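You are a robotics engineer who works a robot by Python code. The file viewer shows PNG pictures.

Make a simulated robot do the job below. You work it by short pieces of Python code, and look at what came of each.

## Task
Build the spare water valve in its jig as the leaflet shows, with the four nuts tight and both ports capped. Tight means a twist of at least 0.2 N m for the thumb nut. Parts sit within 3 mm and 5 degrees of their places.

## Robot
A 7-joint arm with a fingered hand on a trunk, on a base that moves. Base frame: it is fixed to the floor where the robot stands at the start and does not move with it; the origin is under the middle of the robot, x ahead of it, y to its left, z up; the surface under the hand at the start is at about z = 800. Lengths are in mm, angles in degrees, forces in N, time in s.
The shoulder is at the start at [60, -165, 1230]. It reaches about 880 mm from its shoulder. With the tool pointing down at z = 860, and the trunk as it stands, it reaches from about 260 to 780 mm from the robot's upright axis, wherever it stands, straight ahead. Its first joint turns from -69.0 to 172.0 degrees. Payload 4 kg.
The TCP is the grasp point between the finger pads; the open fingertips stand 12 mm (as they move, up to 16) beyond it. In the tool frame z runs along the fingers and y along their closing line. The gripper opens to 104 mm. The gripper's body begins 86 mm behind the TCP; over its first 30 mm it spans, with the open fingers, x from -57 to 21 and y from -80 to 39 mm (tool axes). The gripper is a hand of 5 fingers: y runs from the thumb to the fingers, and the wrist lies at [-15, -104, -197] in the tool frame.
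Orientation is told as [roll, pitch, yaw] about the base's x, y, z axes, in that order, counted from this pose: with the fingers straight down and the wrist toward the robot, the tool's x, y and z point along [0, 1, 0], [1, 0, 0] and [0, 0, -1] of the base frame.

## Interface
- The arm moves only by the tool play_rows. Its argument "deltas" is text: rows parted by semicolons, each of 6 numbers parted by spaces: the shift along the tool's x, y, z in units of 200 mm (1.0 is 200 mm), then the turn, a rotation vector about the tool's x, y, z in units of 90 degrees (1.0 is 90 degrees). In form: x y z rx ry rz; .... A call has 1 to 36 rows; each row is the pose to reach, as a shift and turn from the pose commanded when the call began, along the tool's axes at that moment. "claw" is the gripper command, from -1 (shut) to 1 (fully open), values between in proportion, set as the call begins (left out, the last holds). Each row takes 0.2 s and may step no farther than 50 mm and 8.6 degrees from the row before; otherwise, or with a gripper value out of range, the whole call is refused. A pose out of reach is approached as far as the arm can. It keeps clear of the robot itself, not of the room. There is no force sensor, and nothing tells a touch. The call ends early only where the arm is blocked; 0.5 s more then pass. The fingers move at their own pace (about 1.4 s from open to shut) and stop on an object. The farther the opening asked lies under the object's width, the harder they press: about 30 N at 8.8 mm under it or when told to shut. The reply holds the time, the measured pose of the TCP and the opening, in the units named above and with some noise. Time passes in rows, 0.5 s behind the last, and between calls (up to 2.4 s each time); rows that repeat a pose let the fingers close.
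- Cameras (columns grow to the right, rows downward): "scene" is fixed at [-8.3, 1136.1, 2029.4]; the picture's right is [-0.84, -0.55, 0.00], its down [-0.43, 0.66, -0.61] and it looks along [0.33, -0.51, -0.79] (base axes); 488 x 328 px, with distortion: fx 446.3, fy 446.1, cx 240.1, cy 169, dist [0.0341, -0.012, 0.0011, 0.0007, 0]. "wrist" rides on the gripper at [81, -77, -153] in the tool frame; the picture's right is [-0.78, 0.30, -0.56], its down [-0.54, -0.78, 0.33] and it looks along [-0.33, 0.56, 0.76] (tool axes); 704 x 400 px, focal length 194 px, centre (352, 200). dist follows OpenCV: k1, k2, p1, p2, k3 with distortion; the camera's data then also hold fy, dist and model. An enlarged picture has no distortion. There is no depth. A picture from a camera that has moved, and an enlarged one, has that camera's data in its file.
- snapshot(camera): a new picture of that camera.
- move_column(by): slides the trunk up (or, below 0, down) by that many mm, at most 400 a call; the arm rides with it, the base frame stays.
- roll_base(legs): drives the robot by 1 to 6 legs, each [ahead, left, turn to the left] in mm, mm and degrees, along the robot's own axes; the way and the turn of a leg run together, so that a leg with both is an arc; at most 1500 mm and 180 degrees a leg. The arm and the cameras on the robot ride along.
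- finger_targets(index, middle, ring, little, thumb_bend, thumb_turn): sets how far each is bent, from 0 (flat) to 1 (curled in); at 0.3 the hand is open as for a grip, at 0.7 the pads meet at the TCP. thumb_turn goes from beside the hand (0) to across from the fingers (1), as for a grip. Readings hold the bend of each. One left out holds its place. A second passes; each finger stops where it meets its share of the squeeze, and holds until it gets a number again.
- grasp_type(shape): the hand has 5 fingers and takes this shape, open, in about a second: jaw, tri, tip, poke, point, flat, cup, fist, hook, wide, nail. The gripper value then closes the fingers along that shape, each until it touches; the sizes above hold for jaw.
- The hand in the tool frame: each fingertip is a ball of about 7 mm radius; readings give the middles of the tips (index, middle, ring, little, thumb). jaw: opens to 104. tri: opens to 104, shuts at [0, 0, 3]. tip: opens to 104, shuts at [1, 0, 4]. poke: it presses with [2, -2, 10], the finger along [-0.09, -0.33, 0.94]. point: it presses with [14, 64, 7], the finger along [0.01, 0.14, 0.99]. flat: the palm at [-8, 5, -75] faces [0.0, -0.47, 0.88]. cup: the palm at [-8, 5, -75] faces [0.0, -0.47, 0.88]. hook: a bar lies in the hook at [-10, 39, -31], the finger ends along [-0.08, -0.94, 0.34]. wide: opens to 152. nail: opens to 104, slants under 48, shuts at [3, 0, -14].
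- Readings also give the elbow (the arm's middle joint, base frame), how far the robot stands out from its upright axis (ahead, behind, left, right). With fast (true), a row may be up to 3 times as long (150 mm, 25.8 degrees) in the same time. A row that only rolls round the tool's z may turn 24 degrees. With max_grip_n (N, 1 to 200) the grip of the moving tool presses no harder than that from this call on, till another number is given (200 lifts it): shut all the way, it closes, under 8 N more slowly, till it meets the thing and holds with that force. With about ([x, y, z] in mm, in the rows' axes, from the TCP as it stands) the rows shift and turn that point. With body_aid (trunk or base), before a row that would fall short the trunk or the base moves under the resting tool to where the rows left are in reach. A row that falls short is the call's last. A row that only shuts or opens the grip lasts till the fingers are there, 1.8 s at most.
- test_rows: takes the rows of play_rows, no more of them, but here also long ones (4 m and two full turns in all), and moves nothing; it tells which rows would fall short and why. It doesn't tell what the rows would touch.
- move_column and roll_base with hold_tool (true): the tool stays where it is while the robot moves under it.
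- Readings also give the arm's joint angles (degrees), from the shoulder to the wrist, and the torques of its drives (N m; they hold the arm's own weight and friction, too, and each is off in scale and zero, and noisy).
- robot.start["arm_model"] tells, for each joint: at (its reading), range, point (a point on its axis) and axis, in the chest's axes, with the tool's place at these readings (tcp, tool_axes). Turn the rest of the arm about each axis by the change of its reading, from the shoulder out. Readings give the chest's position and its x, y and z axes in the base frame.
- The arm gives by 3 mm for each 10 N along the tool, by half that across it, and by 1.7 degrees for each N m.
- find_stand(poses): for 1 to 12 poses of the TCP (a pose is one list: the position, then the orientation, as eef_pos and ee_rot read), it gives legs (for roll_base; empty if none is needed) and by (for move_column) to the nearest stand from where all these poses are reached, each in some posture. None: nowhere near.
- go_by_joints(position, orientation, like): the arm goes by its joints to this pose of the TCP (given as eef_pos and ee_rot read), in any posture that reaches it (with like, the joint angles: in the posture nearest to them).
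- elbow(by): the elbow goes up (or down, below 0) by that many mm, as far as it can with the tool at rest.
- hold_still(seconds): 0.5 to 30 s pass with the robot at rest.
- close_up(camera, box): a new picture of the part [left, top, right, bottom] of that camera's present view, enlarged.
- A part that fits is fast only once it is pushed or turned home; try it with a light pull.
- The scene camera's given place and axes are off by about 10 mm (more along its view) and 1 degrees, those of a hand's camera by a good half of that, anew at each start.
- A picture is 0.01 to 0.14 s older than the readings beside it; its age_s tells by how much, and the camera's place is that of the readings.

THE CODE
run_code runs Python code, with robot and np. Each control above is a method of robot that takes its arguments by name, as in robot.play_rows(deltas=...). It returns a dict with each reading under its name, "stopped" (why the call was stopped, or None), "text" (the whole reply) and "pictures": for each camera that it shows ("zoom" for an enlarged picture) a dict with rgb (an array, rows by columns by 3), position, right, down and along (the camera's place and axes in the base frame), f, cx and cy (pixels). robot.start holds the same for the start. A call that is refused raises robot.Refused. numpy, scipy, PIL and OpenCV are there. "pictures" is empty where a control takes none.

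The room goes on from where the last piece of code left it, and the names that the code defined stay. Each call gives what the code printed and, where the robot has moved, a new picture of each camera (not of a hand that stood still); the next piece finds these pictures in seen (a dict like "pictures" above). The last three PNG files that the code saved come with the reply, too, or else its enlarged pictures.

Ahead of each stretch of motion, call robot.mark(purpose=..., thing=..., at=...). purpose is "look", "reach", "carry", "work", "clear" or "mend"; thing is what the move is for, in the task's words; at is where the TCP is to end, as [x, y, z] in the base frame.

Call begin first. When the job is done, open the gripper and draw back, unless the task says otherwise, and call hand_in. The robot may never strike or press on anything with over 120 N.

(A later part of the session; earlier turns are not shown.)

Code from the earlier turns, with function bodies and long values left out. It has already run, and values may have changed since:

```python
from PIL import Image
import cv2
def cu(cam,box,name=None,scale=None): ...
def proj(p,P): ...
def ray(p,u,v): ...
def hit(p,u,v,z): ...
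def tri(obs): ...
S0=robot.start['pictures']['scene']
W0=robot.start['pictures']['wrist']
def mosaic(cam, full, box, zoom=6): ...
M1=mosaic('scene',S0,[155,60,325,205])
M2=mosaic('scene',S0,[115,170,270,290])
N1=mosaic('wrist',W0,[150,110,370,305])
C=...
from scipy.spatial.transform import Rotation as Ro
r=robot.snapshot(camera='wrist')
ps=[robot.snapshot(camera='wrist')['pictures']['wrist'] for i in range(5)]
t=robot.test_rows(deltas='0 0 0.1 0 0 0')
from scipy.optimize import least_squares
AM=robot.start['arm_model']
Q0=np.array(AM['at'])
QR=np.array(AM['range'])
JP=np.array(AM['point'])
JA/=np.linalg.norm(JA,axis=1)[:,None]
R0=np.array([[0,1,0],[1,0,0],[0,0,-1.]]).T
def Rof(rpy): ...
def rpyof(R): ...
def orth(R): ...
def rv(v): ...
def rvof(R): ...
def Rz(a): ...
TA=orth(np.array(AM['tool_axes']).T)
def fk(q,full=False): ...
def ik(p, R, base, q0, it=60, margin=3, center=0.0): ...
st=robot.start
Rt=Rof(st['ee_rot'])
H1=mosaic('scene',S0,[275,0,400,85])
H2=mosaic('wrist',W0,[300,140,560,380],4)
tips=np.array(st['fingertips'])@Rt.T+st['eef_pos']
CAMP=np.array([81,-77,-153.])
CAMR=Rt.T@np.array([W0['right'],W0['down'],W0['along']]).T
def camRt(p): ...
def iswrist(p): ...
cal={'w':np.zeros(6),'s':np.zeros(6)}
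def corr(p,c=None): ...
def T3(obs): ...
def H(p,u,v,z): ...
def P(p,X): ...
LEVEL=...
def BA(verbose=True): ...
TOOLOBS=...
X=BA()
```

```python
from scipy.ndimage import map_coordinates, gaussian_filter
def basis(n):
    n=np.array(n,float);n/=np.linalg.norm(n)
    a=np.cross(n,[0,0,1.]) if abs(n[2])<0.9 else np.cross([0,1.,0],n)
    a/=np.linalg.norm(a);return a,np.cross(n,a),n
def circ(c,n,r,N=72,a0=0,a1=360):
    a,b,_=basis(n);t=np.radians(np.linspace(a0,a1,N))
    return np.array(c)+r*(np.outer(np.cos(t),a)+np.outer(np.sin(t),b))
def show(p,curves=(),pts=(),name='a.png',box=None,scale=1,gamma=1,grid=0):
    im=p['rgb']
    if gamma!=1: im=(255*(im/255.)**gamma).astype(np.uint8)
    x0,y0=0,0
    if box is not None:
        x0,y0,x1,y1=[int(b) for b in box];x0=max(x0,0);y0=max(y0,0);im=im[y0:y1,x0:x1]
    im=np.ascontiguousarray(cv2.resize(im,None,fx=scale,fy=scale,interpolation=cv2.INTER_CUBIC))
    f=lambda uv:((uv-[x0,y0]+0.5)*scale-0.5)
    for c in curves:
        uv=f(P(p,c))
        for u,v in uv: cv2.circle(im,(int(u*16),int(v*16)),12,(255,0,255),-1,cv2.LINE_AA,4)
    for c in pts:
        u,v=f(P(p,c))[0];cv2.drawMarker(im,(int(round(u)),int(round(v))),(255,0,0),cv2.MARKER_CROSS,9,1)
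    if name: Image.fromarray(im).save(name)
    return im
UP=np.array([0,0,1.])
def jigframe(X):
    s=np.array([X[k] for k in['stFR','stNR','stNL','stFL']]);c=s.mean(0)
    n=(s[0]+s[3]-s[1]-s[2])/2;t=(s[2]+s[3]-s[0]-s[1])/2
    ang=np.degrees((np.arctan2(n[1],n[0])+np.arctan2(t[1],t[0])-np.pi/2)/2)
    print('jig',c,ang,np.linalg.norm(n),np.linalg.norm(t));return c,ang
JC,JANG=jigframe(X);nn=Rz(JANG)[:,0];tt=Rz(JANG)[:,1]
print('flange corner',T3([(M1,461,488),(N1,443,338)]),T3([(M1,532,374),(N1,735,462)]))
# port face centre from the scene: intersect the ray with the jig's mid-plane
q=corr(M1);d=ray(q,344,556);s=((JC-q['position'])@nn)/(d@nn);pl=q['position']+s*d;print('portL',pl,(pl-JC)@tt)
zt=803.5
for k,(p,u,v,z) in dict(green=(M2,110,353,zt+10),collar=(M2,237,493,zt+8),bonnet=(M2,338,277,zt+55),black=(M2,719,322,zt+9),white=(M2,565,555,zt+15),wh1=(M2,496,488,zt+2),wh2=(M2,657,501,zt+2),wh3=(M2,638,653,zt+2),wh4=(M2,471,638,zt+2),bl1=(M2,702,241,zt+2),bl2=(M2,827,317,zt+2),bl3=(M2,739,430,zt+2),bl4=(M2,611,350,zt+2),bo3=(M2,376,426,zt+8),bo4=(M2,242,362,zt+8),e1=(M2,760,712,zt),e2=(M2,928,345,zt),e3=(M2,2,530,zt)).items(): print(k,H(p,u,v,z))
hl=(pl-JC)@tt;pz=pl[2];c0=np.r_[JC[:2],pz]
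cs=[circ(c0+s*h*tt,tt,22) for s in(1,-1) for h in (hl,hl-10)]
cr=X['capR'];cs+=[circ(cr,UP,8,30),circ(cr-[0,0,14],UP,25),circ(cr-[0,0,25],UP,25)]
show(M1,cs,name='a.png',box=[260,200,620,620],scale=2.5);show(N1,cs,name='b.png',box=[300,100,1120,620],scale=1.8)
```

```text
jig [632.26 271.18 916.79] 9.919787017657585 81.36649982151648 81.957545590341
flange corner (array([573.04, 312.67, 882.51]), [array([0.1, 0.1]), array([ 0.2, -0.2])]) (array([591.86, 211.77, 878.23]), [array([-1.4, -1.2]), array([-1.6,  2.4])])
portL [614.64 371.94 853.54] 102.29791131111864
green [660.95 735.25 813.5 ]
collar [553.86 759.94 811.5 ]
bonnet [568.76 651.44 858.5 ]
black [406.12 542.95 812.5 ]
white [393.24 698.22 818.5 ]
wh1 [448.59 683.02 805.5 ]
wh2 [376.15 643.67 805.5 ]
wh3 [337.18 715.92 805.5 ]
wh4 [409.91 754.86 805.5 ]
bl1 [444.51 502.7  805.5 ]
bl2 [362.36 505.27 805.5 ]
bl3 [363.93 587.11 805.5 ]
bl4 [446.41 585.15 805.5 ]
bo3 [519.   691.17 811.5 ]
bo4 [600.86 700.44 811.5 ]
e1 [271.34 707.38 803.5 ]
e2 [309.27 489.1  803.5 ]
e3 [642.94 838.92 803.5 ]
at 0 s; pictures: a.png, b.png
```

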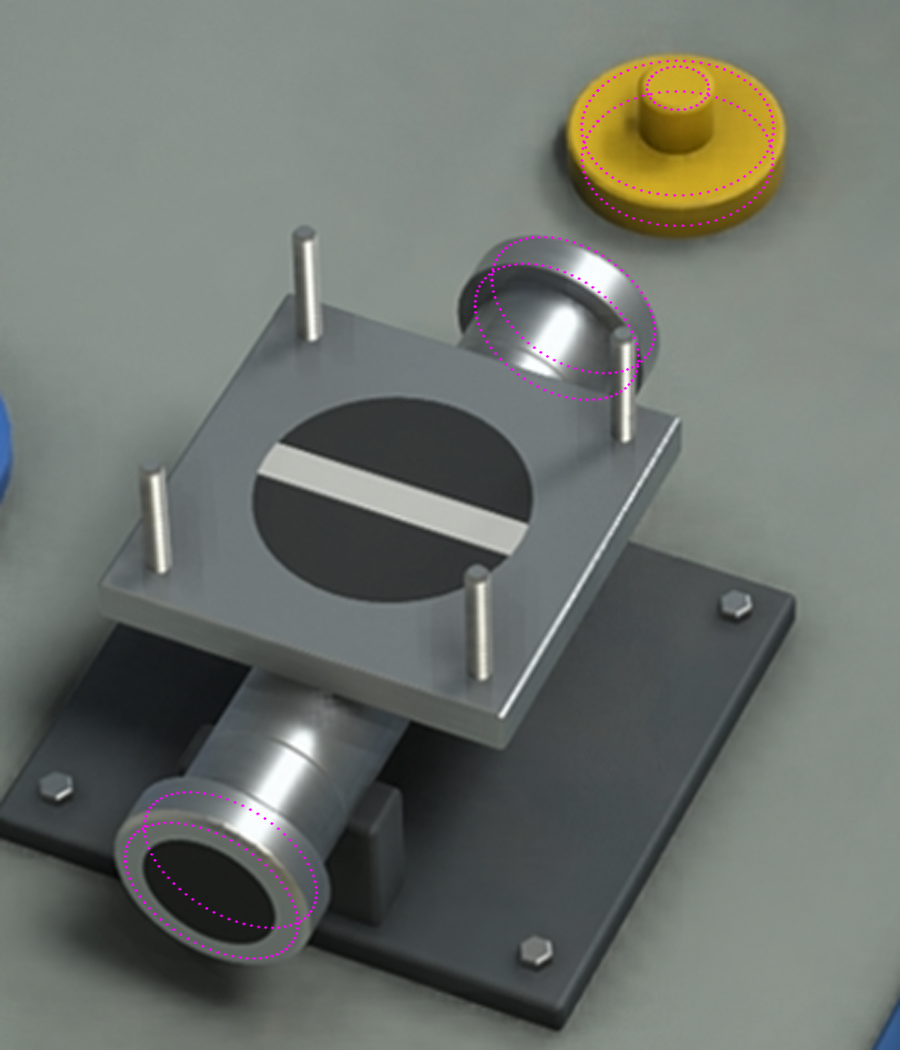

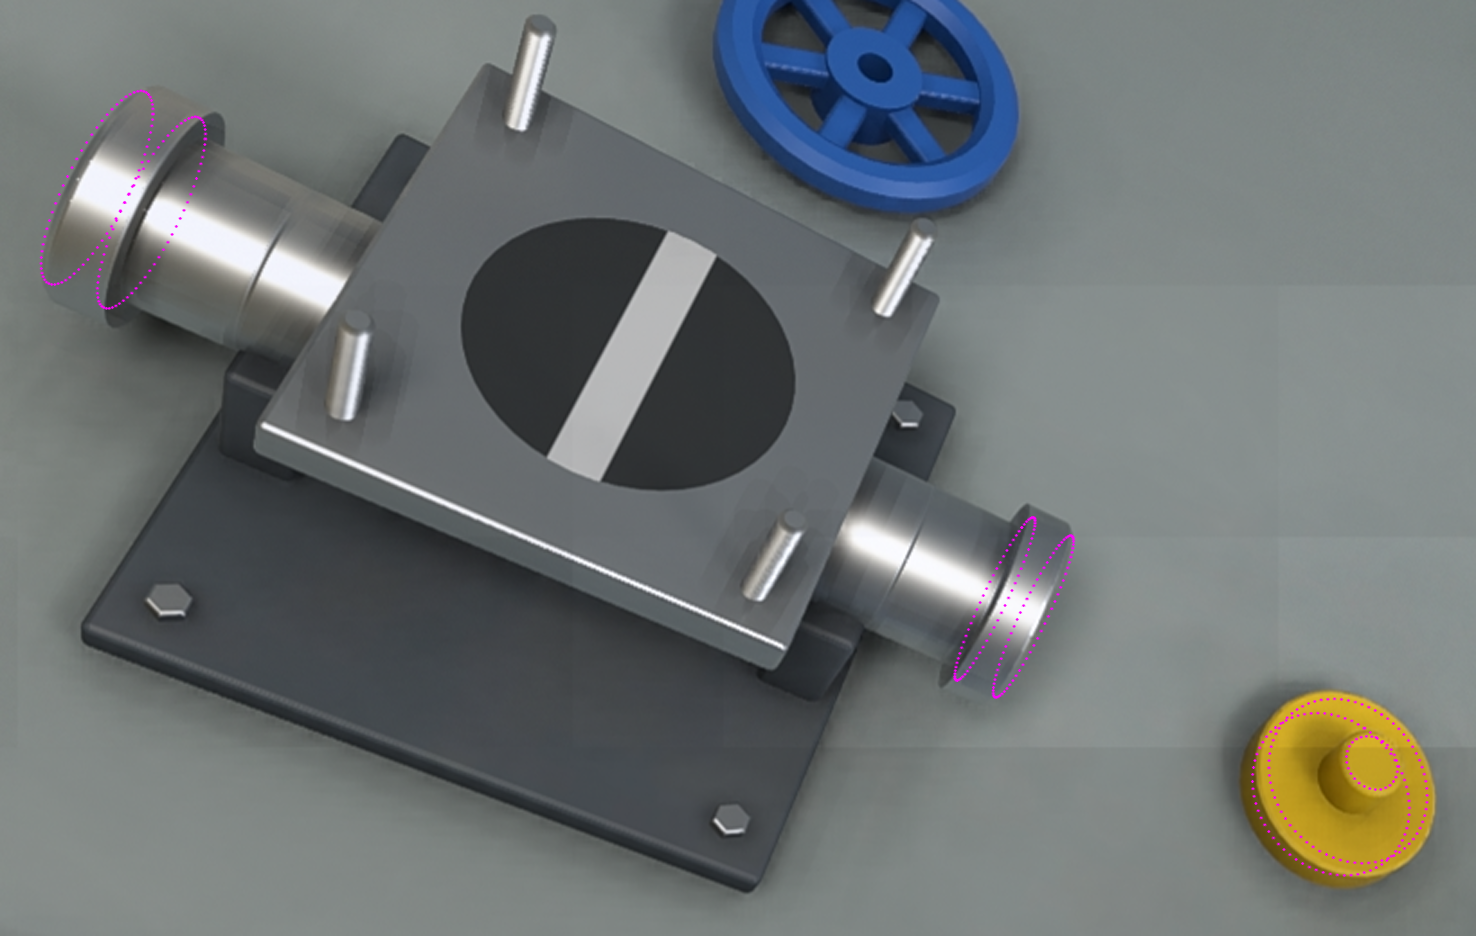

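```python
from scipy.spatial.transform import Slerp
class S: pass
S.p=np.array(st['eef_pos'],float);S.R=Rof([0,0,0]);S.r=st;S.log=[]
def toolpose(p):
    R,t=camRt(p);Rt_=R@CAMR.T;return t-Rt_@CAMP,Rt_
def rows_of(poses):
    return '; '.join(' '.join('%.5f'%x for x in np.r_[S.R.T@(p-S.p)/200,rvof(S.R.T@R)/90]) for p,R in poses)
def path(wps,v=40,w=7.5,ease=True,start=None,rnd=0):
    # wps: list of (p,R); v mm per row, w deg per row; rnd: corner rounding in rows
    p0,R0_=start if start else (S.p,S.R)
    ps=[np.array(p0,float)];Rs=[R0_]
    for p,R in wps: ps.append(np.array(p,float) if p is not None else ps[-1]);Rs.append(R if R is not None else Rs[-1])
    d=[max(np.linalg.norm(ps[i+1]-ps[i])/v,np.linalg.norm(rvof(Rs[i].T@Rs[i+1]))/w,1e-3) for i in range(len(wps))]
    s=np.r_[0,np.cumsum(d)];T=s[-1]
    if ease and T>1.5:
        n=int(np.ceil(T+1.3));vel=np.ones(n);vel[0]=0.45;vel[-1]=0.3
        if n>4: vel[-2]=0.75;n+=0
        while vel.sum()<T: vel=np.insert(vel,1,1)
        u=np.cumsum(vel)/vel.sum()*T
    else:
        n=int(np.ceil(T-1e-6));u=np.linspace(0,T,max(n,1)+1)[1:]
    u=np.minimum(u,T)
    sl=Slerp(s,Ro.from_matrix(np.array(Rs)));ps=np.array(ps)
    def pos(x):
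        h=min(rnd,x,T-x);xs=np.linspace(x-h,x+h,9)
        return np.array([np.interp(xs,s,ps[:,k]).mean() for k in range(3)])
    return [(pos(x),sl(x).as_matrix()) for x in u]
def note(r,pr=True):
    S.r=r
    if r.get('pictures',{}).get('wrist') is not None: S.w=r['pictures']['wrist']
    else: S.w=robot.snapshot(camera='wrist')['pictures']['wrist']
    S.mp,S.mR=toolpose(S.w);S.log.append(({k:v for k,v in r.items() if k!='pictures'},{k:v for k,v in S.w.items() if k!='rgb'},S.p.copy(),S.R.copy()))
    if pr:
        print('t',r.get('time_s'),'stop',r['stopped'],'pos',r['eef_pos'],'rot',r['ee_rot'],'w',r['gripper_width'],'| cam-pose',S.mp,rpyof(S.mR),'| err',S.mp-S.p,rvof(S.mR@S.R.T))
        print('   q',r['joint angles'],'tq',r['joint torques'],'tips',r['fingertips'][0],r['fingertips'][1],r['fingertips'][4])
def play(poses,pr=True,**kw):
    i=0
    while i<len(poses):
        ch=poses[i:i+36]
        r=robot.play_rows(deltas=rows_of(ch),**kw);S.p,S.R=np.array(ch[-1][0],float),ch[-1][1];i+=36
        if r['stopped']:
            note(r);print(r['text']);S.p,S.R=S.mp.copy(),S.mR.copy();return r
    note(r,pr);return r
def go(wps,v=40,w=7.5,rnd=0,ease=True,pr=True,hold=0,**kw):
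    ps=path(wps,v,w,ease,rnd=rnd);return play(ps+[ps[-1]]*hold,pr,**kw)
def test(wps):
    print(robot.test_rows(deltas=rows_of([(np.array(p,float),R) for p,R in wps]))['text'].split('fingertips')[0])
def clawof(w): return float(np.clip(w/52-1,-1,1))
def base_now():
    b=S.r['robot x, y, heading'];return (b[0],b[1],b[2],S.r['chest position'][2])
def simik(poses,base=None,q=None,center=3):
    base=base or base_now();q=np.array(S.r['joint angles'] if q is None else q)
    for p,R in poses:
        q,e,a=ik(p,R,base,q,it=40,center=center);print(np.array(p).round(0),rpyof(R).round(0),q.round(0),round(e,1),round(a,1))
    return q
def AB(a,b,z): return a*nn+b*tt+z*UP
cr=X['capR']-[0,0,8]
for yaw in(45,110):
    Rg=Rof([-35,0,yaw]);Rp=Rof([55,0,10])
    w_=[(cr+[0,0,60],Rg),(cr,Rg),(cr+[0,0,60],Rg),(AB(669,20,853),Rp),(AB(669,48,853),Rp)]
    test(w_);simik(w_)
```

```text
every row is in reach

[685.  70. 881.] [-35.   0.  45.] [  77.    9. -102.   70.   30.  -53.   32.] 0.0 0.0
[685.  70. 821.] [-35.   0.  45.] [  69.    6. -100.   63.   24.  -49.   33.] 0.0 0.0
[685.  70. 881.] [-35.   0.  45.] [ 73.   9. -96.  70.  28. -55.  28.] 0.0 0.0
[656. 135. 853.] [55.  0. 10.] [ 50.  13. -63.  56.  95. -26.  15.] 0.0 0.0
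[651. 163. 853.] [55.  0. 10.] [ 50.  11. -65.  55.  92. -24.  19.] 0.0 0.0
every row is in reach

[685.  70. 881.] [-35.   0. 110.] [  71.   17.  -87.   56.  116.  -41. -104.] 0.0 0.0
[685.  70. 821.] [-35.   0. 110.] [  63.   12.  -80.   46.  113.  -42. -113.] 0.0 0.0
[685.  70. 881.] [-35.   0. 110.] [  67.   17.  -79.   56.  108.  -44. -102.] 0.0 0.0
[656. 135. 853.] [55.  0. 10.] [ 59.  16. -85.  56. 123. -16.   6.] 0.0 0.0
[651. 163. 853.] [55.  0. 10.] [ 59.  13. -84.  55. 116. -15.  12.] 0.0 0.0
at 0 s; pictures: scene, wrist
```

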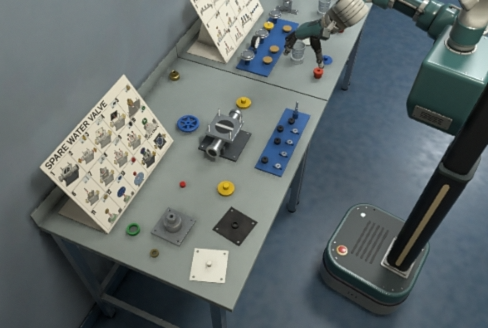

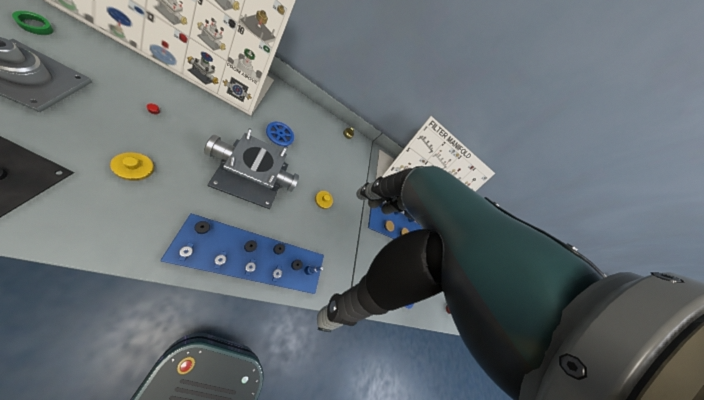

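```python
robot.mark(purpose='reach',thing='right port cap',at=[685,70,821])
r=robot.grasp_type(shape='tip');note(r);print(r['fingertips'],r['bend'])
Rg=Rof([-35,0,50])
Rmid=Slerp([0,1],Ro.from_matrix([S.R,Rg]))(0.45).as_matrix()
r=go([([560,95,1040],Rmid)],claw=clawof(70))
print(r['fingertips'],r['bend'])
for l in S.log:
    Rt=Rof(l[0]['ee_rot']);print(Rt.T@(l[1]['position']-l[0]['eef_pos']))
```

```text
t 0.9 stop None pos [436.0, 118.6, 1165.8] rot [0.2, 0.1, 0.0] w 102.9 | cam-pose [ 437.36  119.92 1166.65] [ 0.24  0.16 -0.01] | err [1.36 1.42 0.45] [ 0.24  0.16 -0.01]
   q [95.9, 8.1, -70.9, 111.8, 64.5, -112.6, 93.2] tq [17.49, 0.23, 5.1, -1.64, -0.51, 0.22, 0.0] tips [0.9, 58.7, 3.5] [-8.7, -2.8, -43.0] [0.8, -58.7, 2.3]
[[0.9, 58.7, 3.5], [-8.7, -2.8, -43.0], [-25.2, -8.8, -49.8], [-37.5, -8.1, -55.9], [0.8, -58.7, 2.3]] [0.31, 0.9, 0.92, 0.92, 0.3, 0.97]
t 3.4 stop None pos [559.3, 95.8, 1041.0] rot [-15.5, -3.7, 22.5] w 73.7 | cam-pose [ 559.42   93.92 1040.86] [-15.55  -3.72  22.17] | err [-0.58 -1.08  0.86] [ 0.08  0.19 -0.28]
   q [95.1, 14.2, -95.7, 101.2, 50.3, -81.0, 65.0] tq [19.7, -0.07, 5.75, -0.78, -0.64, 0.17, 0.1] tips [-0.4, 42.8, 4.2] [-8.9, -4.8, -46.7] [0.4, -42.6, 3.2]
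[[-0.4, 42.8, 4.2], [-8.9, -4.8, -46.7], [-24.6, -7.1, -55.8], [-37.0, -7.8, -62.8], [0.4, -42.6, 3.2]] [0.42, 0.93, 0.95, 0.96, 0.41, 1.0]
[  82.24  -75.47 -153.98]
[  79.92  -76.96 -152.43]
at 3 s; pictures: scene, wrist
```

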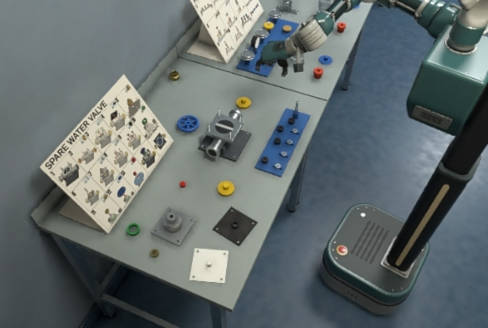

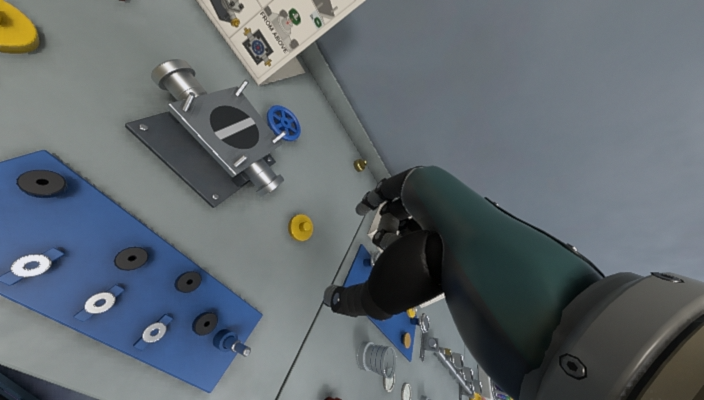

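```python
def grad(p):
    if 'g' not in p:
        im=gaussian_filter((p['rgb']/255.).astype(np.float32),(0.8,0.8,0));p['g']=im
    return p['g']
def edgepts(p,curves,srch,pol=None,thr=0.012):
    im=grad(p);q=corr(p);out=[]
    for ci,c in enumerate(curves):
        uv=proj(q,c);tg=np.gradient(uv,axis=0);tg/=np.linalg.norm(tg,axis=1)[:,None]+1e-9;nr=np.c_[tg[:,1],-tg[:,0]]
        s=np.arange(-srch-1,srch+1.01,0.5);xy=uv[:,None]+s[None,:,None]*nr[:,None]
        prof=np.stack([map_coordinates(im[...,k],[xy[...,1],xy[...,0]],order=1,mode='nearest') for k in range(3)],-1)
        g=np.linalg.norm(prof[:,2:]-prof[:,:-2],axis=-1);ss=s[1:-1]
        gw=g*np.exp(-0.5*(ss/(srch*1.0))**2);j=gw[:,1:-1].argmax(1)+1;ii=np.arange(len(j))
        a,b,c_=g[ii,j-1],g[ii,j],g[ii,j+1];den=a-2*b+c_
        off=ss[j]+0.5*np.clip(np.where(den<-1e-9,0.5*(a-c_)/np.minimum(den,-1e-9),0),-1,1)
        ok=(b>thr)&(b>=a)&(b>=c_)&(uv[:,0]>4)&(uv[:,1]>4)&(uv[:,0]<im.shape[1]-4)&(uv[:,1]<im.shape[0]-4)
        if 'mask' in p: ok&=map_coordinates(p['mask'].astype(np.float32),[uv[:,1],uv[:,0]],order=0,mode='nearest')>0.5
        out.append((uv+off[:,None]*nr,nr,ok))
    return out
def fit(model,x0,pics,srch=(10,6,3,2),prior=None,pr=True,thr=0.012):
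    # model(x,campos)->list of Nx3 curves
    x=np.array(x0,float);x00=x.copy()
    for s in srch:
        E=[edgepts(p,model(x,corr(p)['position']),s,thr=thr) for p in pics];Q=[corr(p) for p in pics]
        def res(y):
            r=[]
            for q,e in zip(Q,E):
                for c,(tg,nr,ok) in zip(model(y,q['position']),e): r.append((((proj(q,c)-tg)*nr).sum(1))[ok])
            if prior is not None: r.append((y-x00)/np.array(prior))
            return np.concatenate(r)
        o=least_squares(res,x,loss='soft_l1' if s>4 else 'cauchy',f_scale=max(0.5,s/5));x=o.x
    fit.med=np.median(np.abs(o.fun));fit.n=len(o.fun)
    if pr: print('fit',x,'med',round(fit.med,2),'n',fit.n)
    return x
def mcirc(p,c,n,rs,srch=(10,6,3,2),pr=False):
    # measure the image place of a circle's centre; rs radii (concentric)
    q=corr(p);d=c-q['position'];a,b,_=basis(d)
    m=lambda x,cp:[circ(c+x[0]*a+x[1]*b,n,x[2+i],48) for i in range(len(rs))]
    x=fit(m,[0,0]+list(rs),[p],srch,prior=[50,50]+[0.5]*len(rs),pr=pr)
    cc=c+x[0]*a+x[1]*b;u,v=P(p,cc)[0];return u,v,x[2:],fit.med,m(x,None)
V1=mosaic('wrist',S.w,[0,40,385,375]);V1['st']=len(S.log)-1
show(V1,pts=[X[k] for k in X],scale=0.7)
```

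```text
at 3 s; pictures: a.png
```

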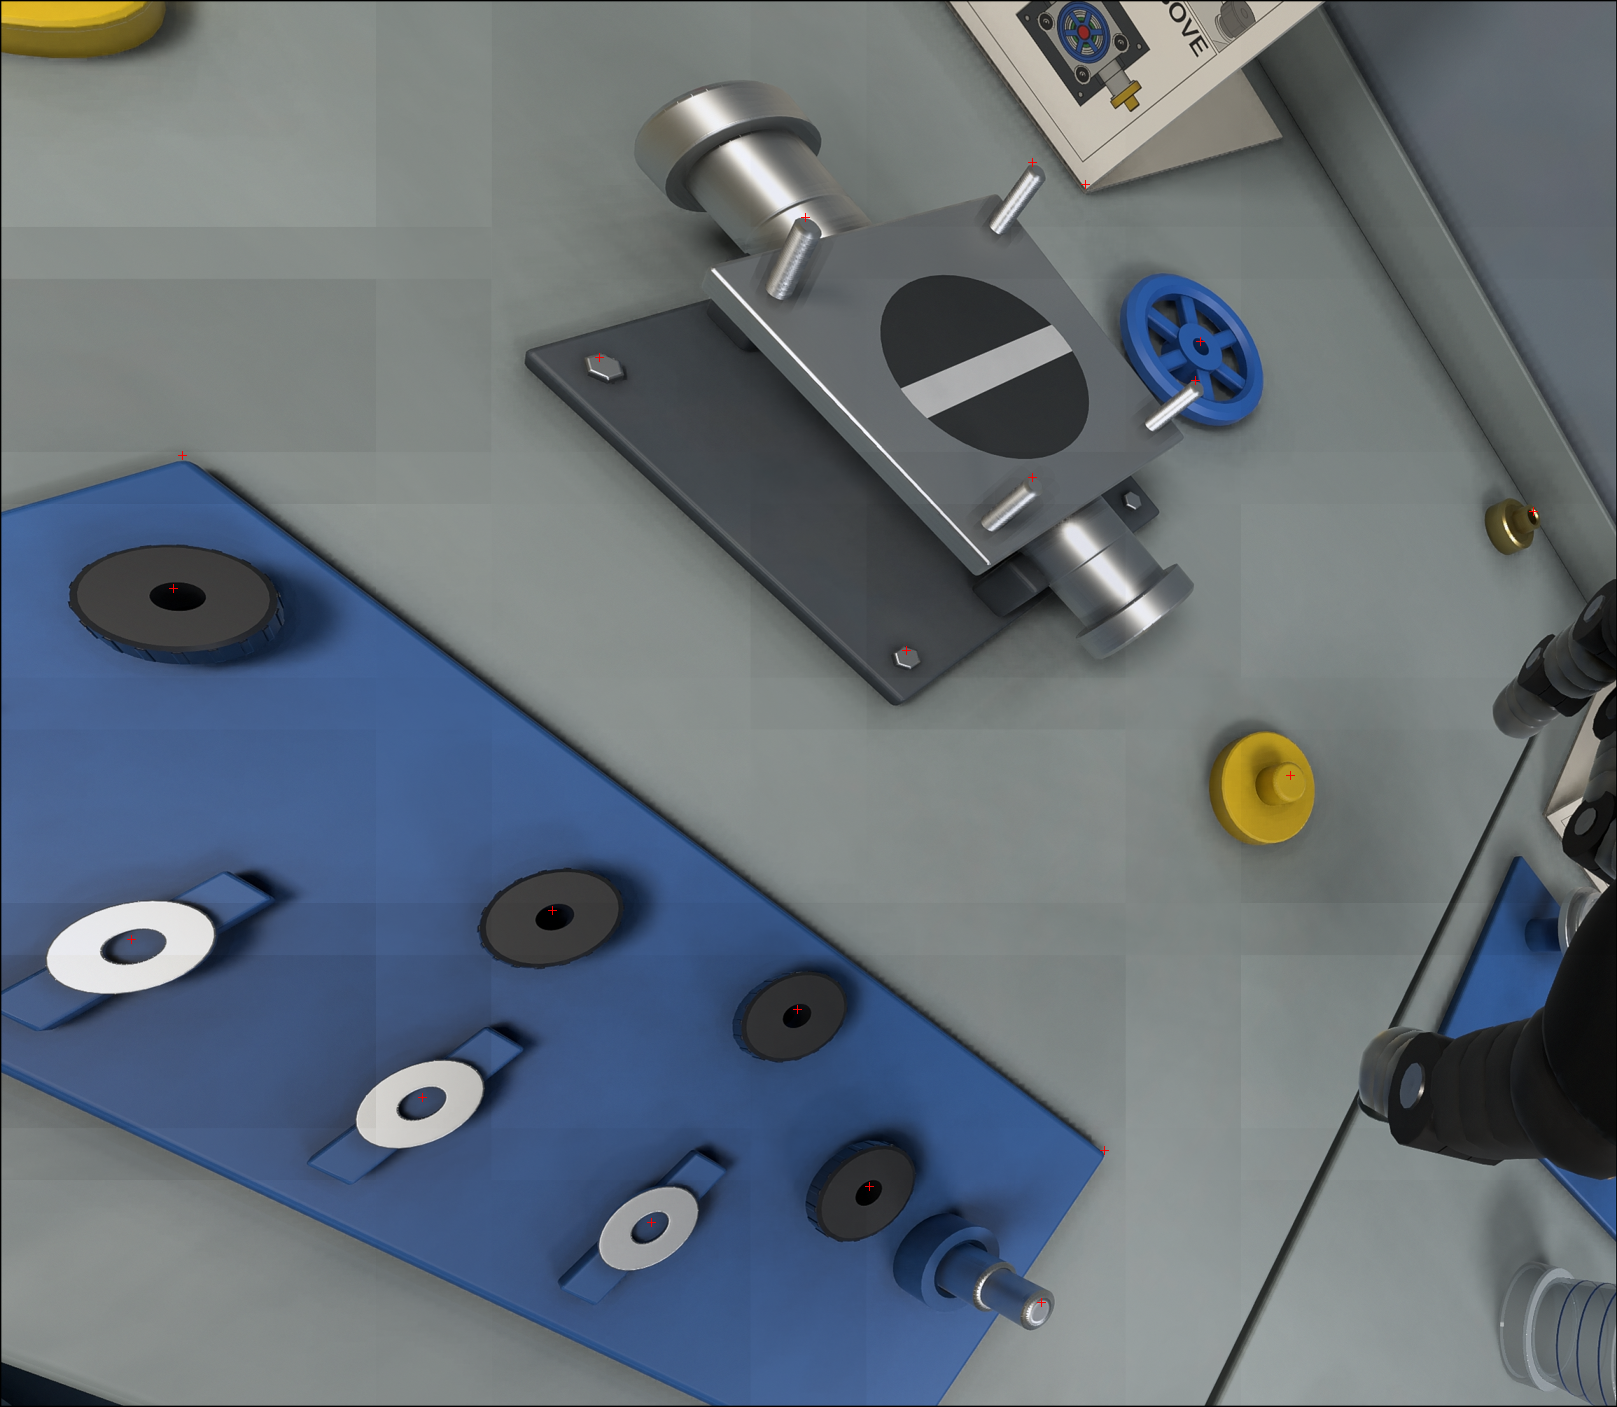

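```python
def add(p,d,sc=1,off=(0,0)):
    for k,(u,v) in d.items():
        C.setdefault(k,[]);C[k]=[o for o in C[k] if o[0] is not p]+[(p,(u+0.5)/sc-0.5+off[0],(v+0.5)/sc-0.5+off[1])]
add(V1,dict(stFL=(1035,172),stNL=(808,227),stNR=(1033,486),stFR=(1196,388),bNL=(603,365),bNR=(907,656),wheel=(1201,347),brass=(1533,515),capR=(1290,782),n4=(178,596),n3=(555,916),n2=(797,1015),n1=(869,1192),w3=(133,946),w2=(422,1104),w1=(650,1227),stem=(1039,1310),trFR=(1105,1154),leaf=(1087,188)),0.7)
add(V1,dict(disc=(991,366)),0.7);add(M1,dict(disc=(417,399)));add(N1,dict(disc=(650,298)))
X=BA(False)
RAD={'disc':[30],'w1':[11,4],'w2':[11,4],'w3':[11,4],'w4':[11,4],'n1':[3.2],'n2':[3.2],'n3':[3.2],'n4':[3.2],'wheel':[4]}
def refine(k,pics=None):
    for i,(p,u,v) in enumerate(C[k]):
        if pics is not None and not any(p is q for q in pics): continue
        c=H(p,u,v,X[k][2]);uu,vv,rs,med,_=mcirc(p,c,UP,RAD[k],srch=(6,3,2))
        print(k,i,round(uu-u,1),round(vv-v,1),rs,round(med,2),end=' | ');C[k][i]=(p,uu,vv)
    print()
for k in RAD: refine(k)
X=BA(False)
r=go([(X['capR']+[0,0,60],Rg)],claw=clawof(44))
V2=mosaic('wrist',S.w,[0,0,420,400]);V2['st']=len(S.log)-1
show(V2,pts=[X[k] for k in X],scale=0.6)
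```

```text
w [-0.83 -4.08 14.26  0.5   0.37  0.71] +- [0.94 0.98 2.06 0.17 0.12 0.22]
s [-3.45 -5.12 -5.4   0.08 -0.3   0.21] +- [6.07 4.25 4.41 0.15 0.22 0.2 ]
rms 0.445268502587784
disc 0 0.0 -0.0 [30.] 0.0 | disc 1 -0.5 0.1 [32.95] 0.09 | disc 2 2.3 -2.7 [32.9] 0.09 | 
w1 0 0.2 0.0 [9.47 3.32] 0.09 | w1 1 -0.3 -0.6 [9.49 3.46] 0.11 | w1 2 -0.5 0.5 [10.35  3.58] 0.23 | 
w2 0 0.0 0.5 [9.54 3.39] 0.06 | w2 1 -0.6 -0.5 [9.47 3.49] 0.08 | w2 2 -0.3 -1.4 [10.58  3.59] 0.21 | 
w3 0 0.4 -0.2 [9.51 3.36] 0.08 | w3 1 -0.4 -0.4 [9.46 3.52] 0.08 | w3 2 0.7 0.1 [11.01  3.66] 0.15 | 
w4 0 -0.6 -0.8 [9.5 3.4] 0.07 | w4 1 0.1 -0.2 [9.43 3.54] 0.08 | 
n1 0 0.2 0.0 [3.12] 0.05 | n1 1 0.6 -0.3 [3.23] 0.05 | n1 2 -0.8 0.5 [3.3] 0.06 | 
n2 0 -0.5 -0.2 [3.16] 0.03 | n2 1 0.3 -0.1 [3.25] 0.05 | n2 2 -0.5 0.6 [3.33] 0.06 | 
n3 0 0.3 -0.4 [3.15] 0.05 | n3 1 0.7 -0.6 [3.27] 0.03 | n3 2 -0.6 0.8 [3.34] 0.06 | 
n4 0 0.2 -0.5 [3.16] 0.03 | n4 1 -0.3 -0.8 [3.29] 0.05 | n4 2 -0.5 0.2 [3.35] 0.04 | 
wheel 0 -1.0 -0.2 [4.71] 0.04 | wheel 1 -1.2 -0.7 [4.74] 0.04 | wheel 2 -0.8 -1.1 [4.79] 0.04 | 
w [-0.71 -4.11 14.68  0.5   0.36  0.7 ] +- [0.94 0.97 2.09 0.17 0.12 0.22]
s [-4.04 -5.01 -5.38  0.09 -0.28  0.19] +- [6.09 4.25 4.41 0.15 0.22 0.2 ]
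rms 0.4367485875567035
t 5.2 stop None pos [687.4, 66.6, 885.9] rot [-35.0, 0.0, 50.1] w 43.6 | cam-pose [687.19  66.78 885.88] [-34.72  -0.01  49.9 ] | err [-3.03  1.52  1.69] [ 0.19  0.21 -0.1 ]
   q [83.4, 9.7, -111.4, 73.1, 35.0, -46.5, 35.1] tq [22.44, -0.46, 5.41, -0.73, -0.51, 0.26, 0.09] tips [0.0, 29.0, 3.7] [-8.9, -4.8, -46.7] [-0.1, -30.2, 2.9]
at 5 s; pictures: scene, wrist, a.png
```

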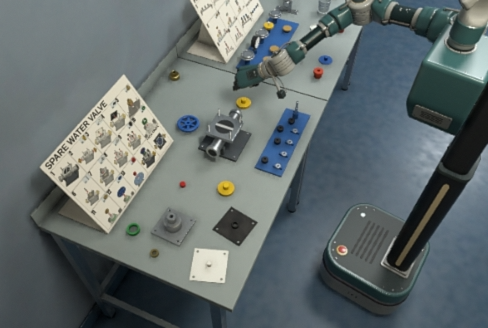

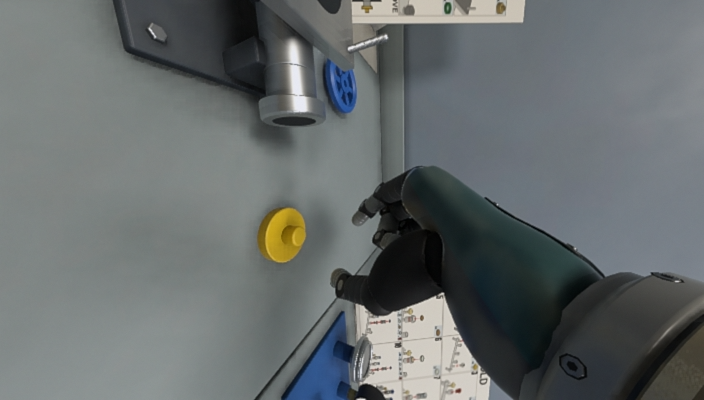

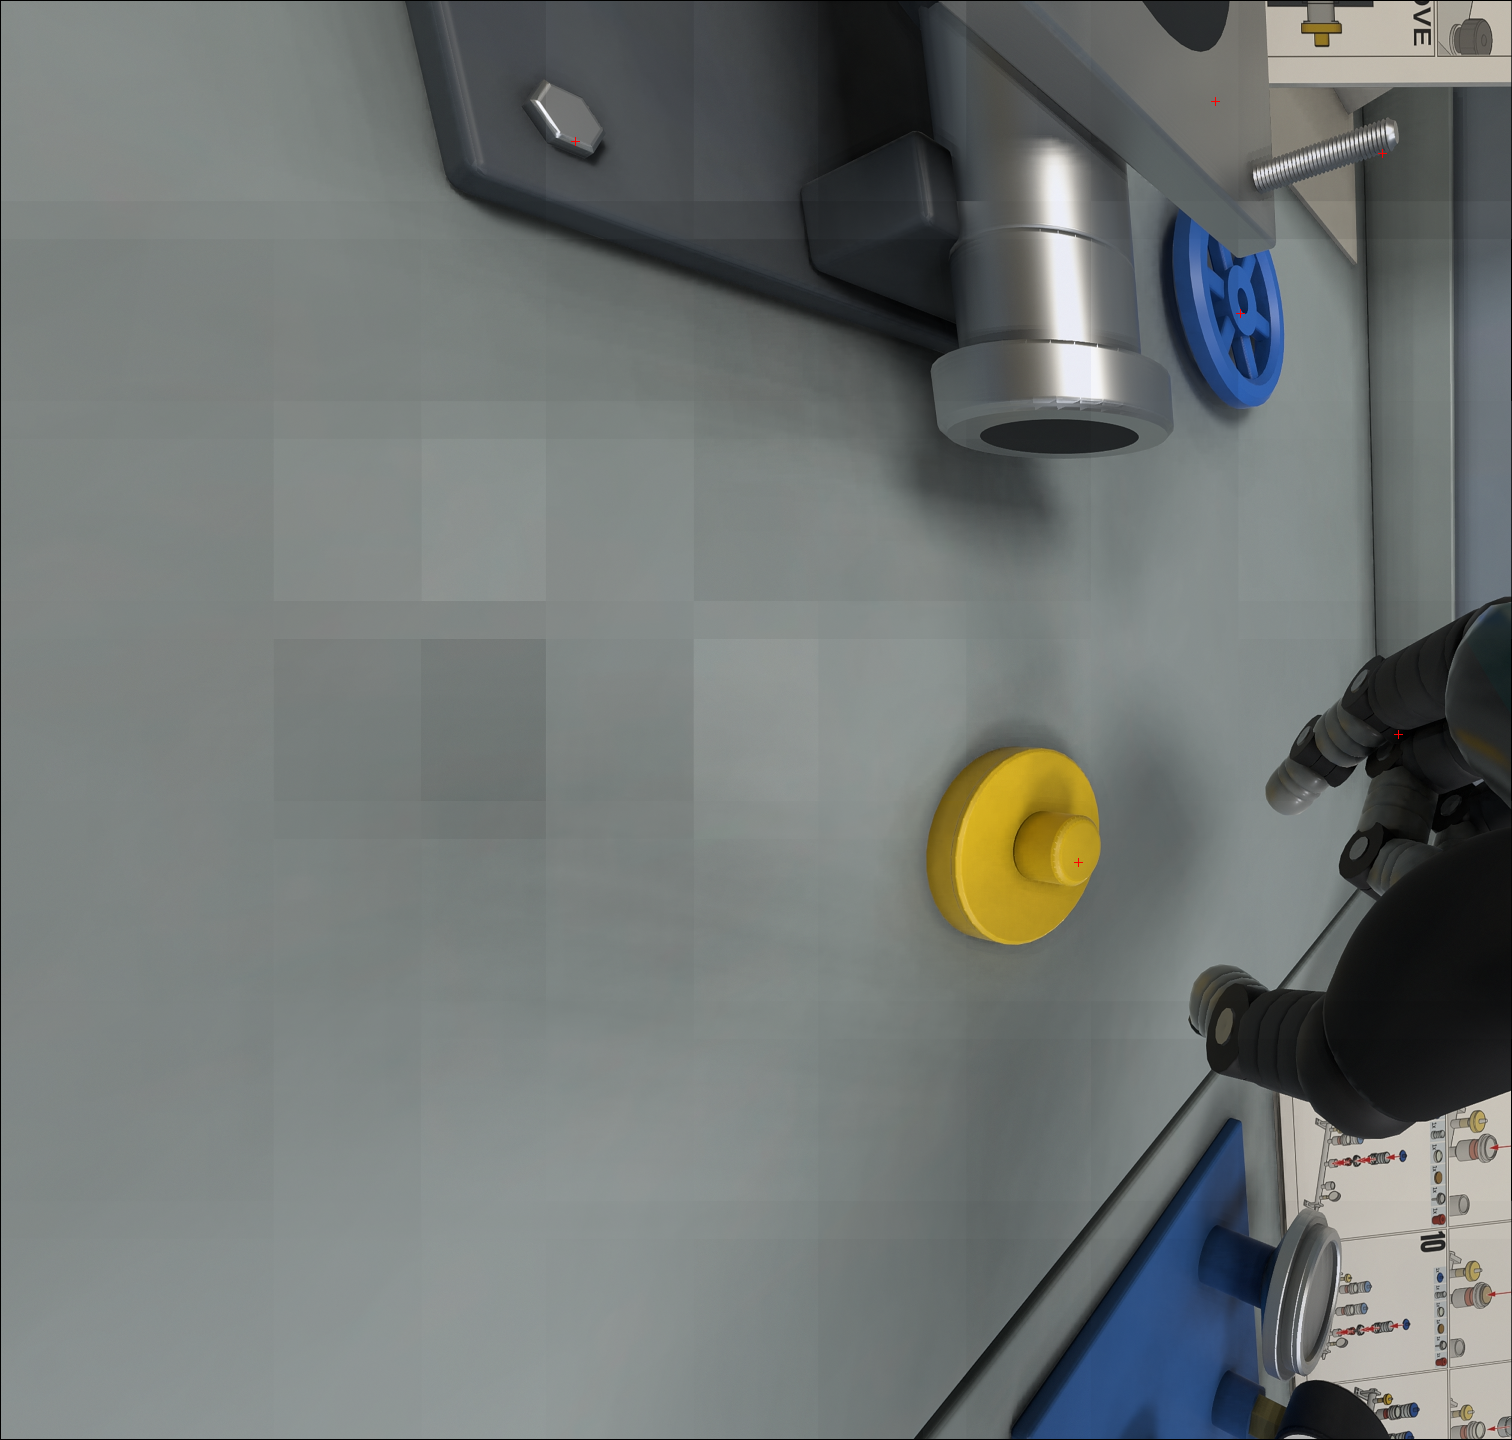

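```python
add(V2,dict(stFR=(1393,132),bNR=(569,117),wheel=(1243,300),capR=(1078,850)),0.6)
def vkey(p): return tuple(np.round(p['position'],0))
VD={}
def corr(p,c=None,d=None):
    if p.get('corr'): return p
    R,t=camRt(p);w=iswrist(p)
    if c is None: c=cal['w'] if w else cal['s']
    if w:
        if d is None: d=VD.get(vkey(p))
        if d is not None:
            tp,_=toolpose(p);dR=rv(d[3:]);t=tp+d[:3]+dR@(t-tp);R=dR@R
    t=t+R@c[:3];R=R@rv(c[3:6])
    q=dict(p);q.update(position=t,right=R[:,0],down=R[:,1],along=R[:,2],corr=True);return q
def toolcam(p,w=None):
    q=dict(p);q.update(position=CAMP,right=CAMR[:,0],down=CAMR[:,1],along=CAMR[:,2]);return corr(q,cal['w'] if w is None else w,np.zeros(6))
from scipy.sparse import lil_matrix
SIG={k:0.6 for k in RAD}
def BA(verbose=True,sp=0.8,sr=0.15):
    names=[k for k in C if len(C[k])>=2]
    X0=np.array([T3(C[k])[0] for k in names]);idx={k:i for i,k in enumerate(names)}
    pics={}
    for k in names:
        for p,u,v in C[k]:
            e=pics.setdefault(id(p),(p,[],[],[]));e[1].append(idx[k]);e[2].append((u,v));e[3].append(SIG.get(k,1.5))
    vk=sorted({vkey(e[0]) for e in pics.values() if iswrist(e[0])});vi={k:i for i,k in enumerate(vk)};nv=len(vk)
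    def res(x):
        w,s=x[:6],x[6:12];D=x[12:12+6*nv].reshape(-1,6);X=x[12+6*nv:].reshape(-1,3);r=[]
        for p,ii,uv,sg in pics.values():
            q=corr(p,w,D[vi[vkey(p)]]) if iswrist(p) else corr(p,s);r.append(((proj(q,X[ii])-np.array(uv))/np.array(sg)[:,None]).ravel())
        r.append(w/np.array([6,6,12,.6,.6,.6]));r.append(s/np.array([10,10,20,1,1,1]));r.append((D/np.array([sp]*3+[sr]*3)).ravel())
        for g in LEVEL:
            z=np.array([X[idx[k],2] for k in g if k in idx])
            if len(z)>1:r.append((z-z.mean())/0.3)
        for p,u,v,tp,sg in TOOLOBS: r.append((proj(toolcam(p,w),tp)[0]-[u,v])/sg)
        return np.concatenate(r)
    o=least_squares(res,np.r_[cal['w'],cal['s'],np.array([VD.get(k,np.zeros(6)) for k in vk]).ravel(),X0.ravel()],loss='soft_l1',f_scale=2,max_nfev=25)
    cal['w'],cal['s']=o.x[:6],o.x[6:12]
    for k in vk: VD[k]=o.x[12+6*vi[k]:18+6*vi[k]]
    sd=np.sqrt(np.diag(np.linalg.inv(o.jac.T@o.jac)))
    print('w',cal['w'],'+-',sd[:6]);print('s',cal['s'],'+-',sd[6:12]);print('rms',np.sqrt(np.mean(o.fun**2)))
    for k in vk:
        l=[l for l in S.log if np.linalg.norm(l[1]['position']-k)<1.5]
        print(' view',np.array(k),VD[k],'eef-cam',(l[0][0]['eef_pos']-toolpose(l[0][1])[0]) if l else '')
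    X=o.x[12+6*nv:].reshape(-1,3);out={k:X[i] for k,i in idx.items()}
    for k in names:
        e=[tuple((P(p,out[k])[0]-[u,v]).round(1).tolist()) for p,u,v in C[k]]
        if verbose is True or (verbose and k in verbose) or np.abs(e).max()>4: print(k,out[k],e)
    return out
RAD['disc']=[33];RAD['wheel']=[4.7]
for k in('w1','w2','w3','w4'):RAD[k]=[9.5,3.4]
for k in ('disc','w1','w2','w3','w4'): refine(k)
TO_old=TOOLOBS;TOOLOBS=[]
X=BA(['capR','stFR','disc'])
for nm,tp in(('index',S.r['fingertips'][0]),('thumb',S.r['fingertips'][4])): print(nm,proj(toolcam(V2),tp)*0.6)
q=toolcam(V2);cs=[]
im=V2['rgb'].copy()
for tp in (S.r['fingertips'][0],S.r['fingertips'][4]):
    for u,v in proj(q,circ(tp,np.array(tp)-q['position'],7,30)): cv2.circle(im,(int(u),int(v)),1,(255,0,255),-1)
Image.fromarray((255*(im[1050:1850,1900:2500]/255)**0.7).astype(np.uint8)).save('a.png')
```

```text
disc 0 3.8 2.2 [33.04] 0.33 | disc 1 0.1 -0.0 [32.98] 0.11 | disc 2 0.0 -0.0 [32.98] 0.07 | 
w1 0 0.0 0.0 [9.48 3.32] 0.08 | w1 1 0.0 0.0 [9.49 3.46] 0.1 | w1 2 0.0 0.0 [9.34 3.57] 0.22 | 
w2 0 0.0 -0.0 [9.54 3.39] 0.06 | w2 1 0.0 -0.0 [9.47 3.49] 0.08 | w2 2 -0.3 0.1 [9.31 3.61] 0.19 | 
w3 0 0.0 0.0 [9.51 3.37] 0.08 | w3 1 -0.0 0.0 [9.46 3.51] 0.07 | w3 2 0.1 -0.0 [9.29 3.67] 0.14 | 
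w4 0 0.0 -0.0 [9.51 3.4 ] 0.06 | w4 1 -0.0 0.0 [9.43 3.54] 0.08 | 
w [ 2.03 -3.84  7.06  0.4  -0.02 -0.01] +- [3.83 2.7  7.14 0.25 0.2  0.27]
s [-0.1  -7.46 -8.05 -0.   -0.12 -0.5 ] +- [7.06 5.29 8.04 0.16 0.25 0.3 ]
rms 0.32754082734083423
 view [ 361.  200. 1320.] [-0.2  -0.54 -0.28 -0.02 -0.03 -0.12] eef-cam [-1.36 -1.32 -0.85]
 view [ 436.  172. 1161.] [ 0.21  1.02  0.35  0.08 -0.01  0.13] eef-cam [-0.12  1.88  0.14]
 view [520. 107. 966.] [-0.03 -0.33 -0.1  -0.1   0.02 -0.03] eef-cam [ 0.21 -0.18  0.02]
stFR [677.45 235.31 918.5 ] [(0.4, 0.6), (1.2, -1.0), (-0.1, 0.0), (-0.5, -0.1)]
capR [682.61  67.46 830.41] [(-0.4, -0.2), (-0.1, 0.8), (-1.0, -1.3), (0.3, 0.7)]
disc [630.68 268.68 885.42] [(0.0, -0.2), (0.0, 0.1), (0.1, 0.2)]
index [[1283.68  786.15]]
thumb [[1214.26  993.37]]
at 5 s; pictures: a.png
```

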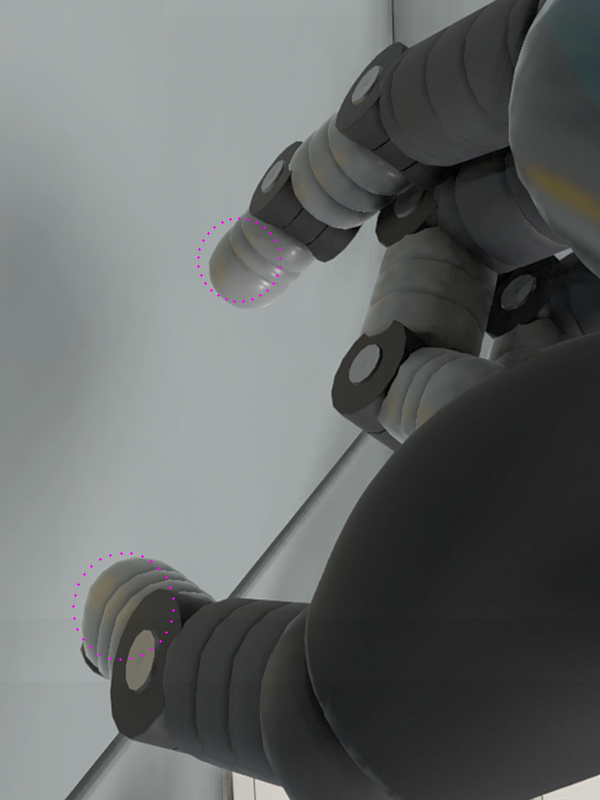

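```python
TOOLOBS=[(V2,2150,1317,np.array([0,29.5,3.7]),4),(V2,2036,1662,np.array([0,-29.7,3.0]),5),(H2,252,213,np.array([6,58.7,3.]),6),(V1,1521/0.7,709/0.7,np.array([0,42.7,4.]),5)]
X=BA(['capR','stFR','disc'])
def arc(c,n,r,cp,front=True,half=80,N=24):
    a,b,n=basis(n);d=cp-c;t=np.degrees(np.arctan2(d@b,d@a))+(0 if front else 180)
    return circ(c,n,r,N,t-half,t+half)
def sil(c0,c1,r,cp,N=6):
    n=c1-c0;n=n/np.linalg.norm(n);d=cp-c0;d=d-n*(d@n);D=np.linalg.norm(d);d/=D;e=np.cross(n,d);ca=r/D;sa=np.sqrt(1-ca*ca)
    s=np.linspace(0.15,0.85,N)[:,None]
    return [c0+s*(c1-c0)+r*(ca*d+k*sa*e) for k in(1,-1)]
def capm(c,ax,cp,R=28.5,h=11,r=10,H=26):
    # c: centre of the open rim, ax toward the knob
    return [arc(c,ax,R,cp),arc(c+ax*(h-0.5),ax,R-0.3,cp,False,60),*sil(c,c+ax*h,R,cp,4),arc(c+ax*h,ax,r,cp,half=70,N=12),*sil(c+ax*h,c+ax*H,r,cp,4),arc(c+ax*(H-0.5),ax,r-0.5,cp,False,70,12)]
m=lambda x,cp:capm(x[:3],UP,cp,*x[3:])
x=fit(m,np.r_[X['capR']-[0,0,26],28.5,11,10,26],[V2,V1,N1,M1],srch=(8,5,3,2));capx=x
def crop(p,curves,pad=40,size=500,gamma=1,pts=()):
    uv=P(p,np.vstack(list(curves)+[np.atleast_2d(q) for q in pts]));lo=uv.min(0)-pad;hi=uv.max(0)+pad;c=(lo+hi)/2;h=(hi-lo).max()/2
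    sc=size/(2*h);M=np.array([[sc,0,size/2-sc*c[0]],[0,sc,size/2-sc*c[1]]])
    im=p['rgb'] if gamma==1 else (255*(p['rgb']/255.)**gamma).astype(np.uint8)
    im=cv2.warpAffine(im,M,(size,size),flags=cv2.INTER_CUBIC)
    for cv in curves:
        for u,v in P(p,cv)*sc+M[:,2]: cv2.circle(im,(int(u*16),int(v*16)),14,(255,0,255),-1,cv2.LINE_AA,4)
    for q in pts:
        u,v=P(p,q)[0]*sc+M[:,2];cv2.drawMarker(im,(int(round(u)),int(round(v))),(255,0,0),cv2.MARKER_CROSS,9,1)
    crop.M=M
    return im
def sheet(m,x,pics,name='a.png',**kw):
    Image.fromarray(np.hstack([crop(p,m(x,corr(p)['position']),**kw) for p in pics])).save(name)
sheet(m,x,[V2,V1,N1,M1],size=400)
JC,JANG=jigframe(X);nn=Rz(JANG)[:,0];tt=Rz(JANG)[:,1]
def portm(c,ax,cp,R=25.25,L=12,rb=17):
    out=[*sil(c-ax*2,c-ax*L,R,cp,6),arc(c-ax*L,ax,R,cp,half=75)]
    if (cp-c)@ax>0: out+=[circ(c,ax,rb,40)]
    return out
pm=lambda x,cp:portm(x[:3]-tt*x[3],-tt,cp,*x[4:])+portm(x[:3]+tt*x[3],tt,cp,*x[4:])
x=fit(pm,np.r_[X['disc'][:2],855,102,25.25,12,17],[V2,V1,N1,M1],srch=(10,6,3,2));portx=x
sheet(lambda x,cp:pm(x,cp)[:4 if (cp-x[:3])@tt<-102 else 3],x,[V2,V1,N1,M1],'b.png',size=400)
```

```text
w [ 0.28 -4.93  8.87  0.37 -0.04 -0.04] +- [0.71 0.95 1.88 0.2  0.17 0.24]
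s [-2.24 -5.9  -7.26 -0.01 -0.09 -0.52] +- [6.03 4.11 5.52 0.15 0.21 0.23]
rms 0.3316886658355045
 view [ 361.  200. 1320.] [-0.33 -0.65 -0.3  -0.04 -0.03 -0.14] eef-cam [-1.36 -1.32 -0.85]
 view [ 436.  172. 1161.] [ 0.24  0.95  0.34  0.08 -0.01  0.13] eef-cam [-0.12  1.88  0.14]
 view [520. 107. 966.] [ 0.06 -0.21 -0.07 -0.09  0.03 -0.02] eef-cam [ 0.21 -0.18  0.02]
stFR [678.52 236.43 916.  ] [(0.5, 0.6), (1.1, -1.0), (-0.1, 0.0), (-0.4, -0.1)]
capR [683.64  68.43 827.9 ] [(-0.4, -0.3), (-0.1, 0.8), (-1.0, -1.3), (0.3, 0.7)]
disc [631.72 269.81 882.93] [(0.0, -0.2), (0.0, 0.1), (0.1, 0.2)]
fit [684.    68.19 800.58  28.36  11.87   9.88  27.7 ] med 0.33 n 224
jig [631.34 269.76 915.92] 9.997291960604523 81.35340232089739 82.08175764764422
fit [631.64 269.82 850.62 101.77  25.04  11.78  16.96] med 0.23 n 246
at 5 s; pictures: a.png, b.png
```

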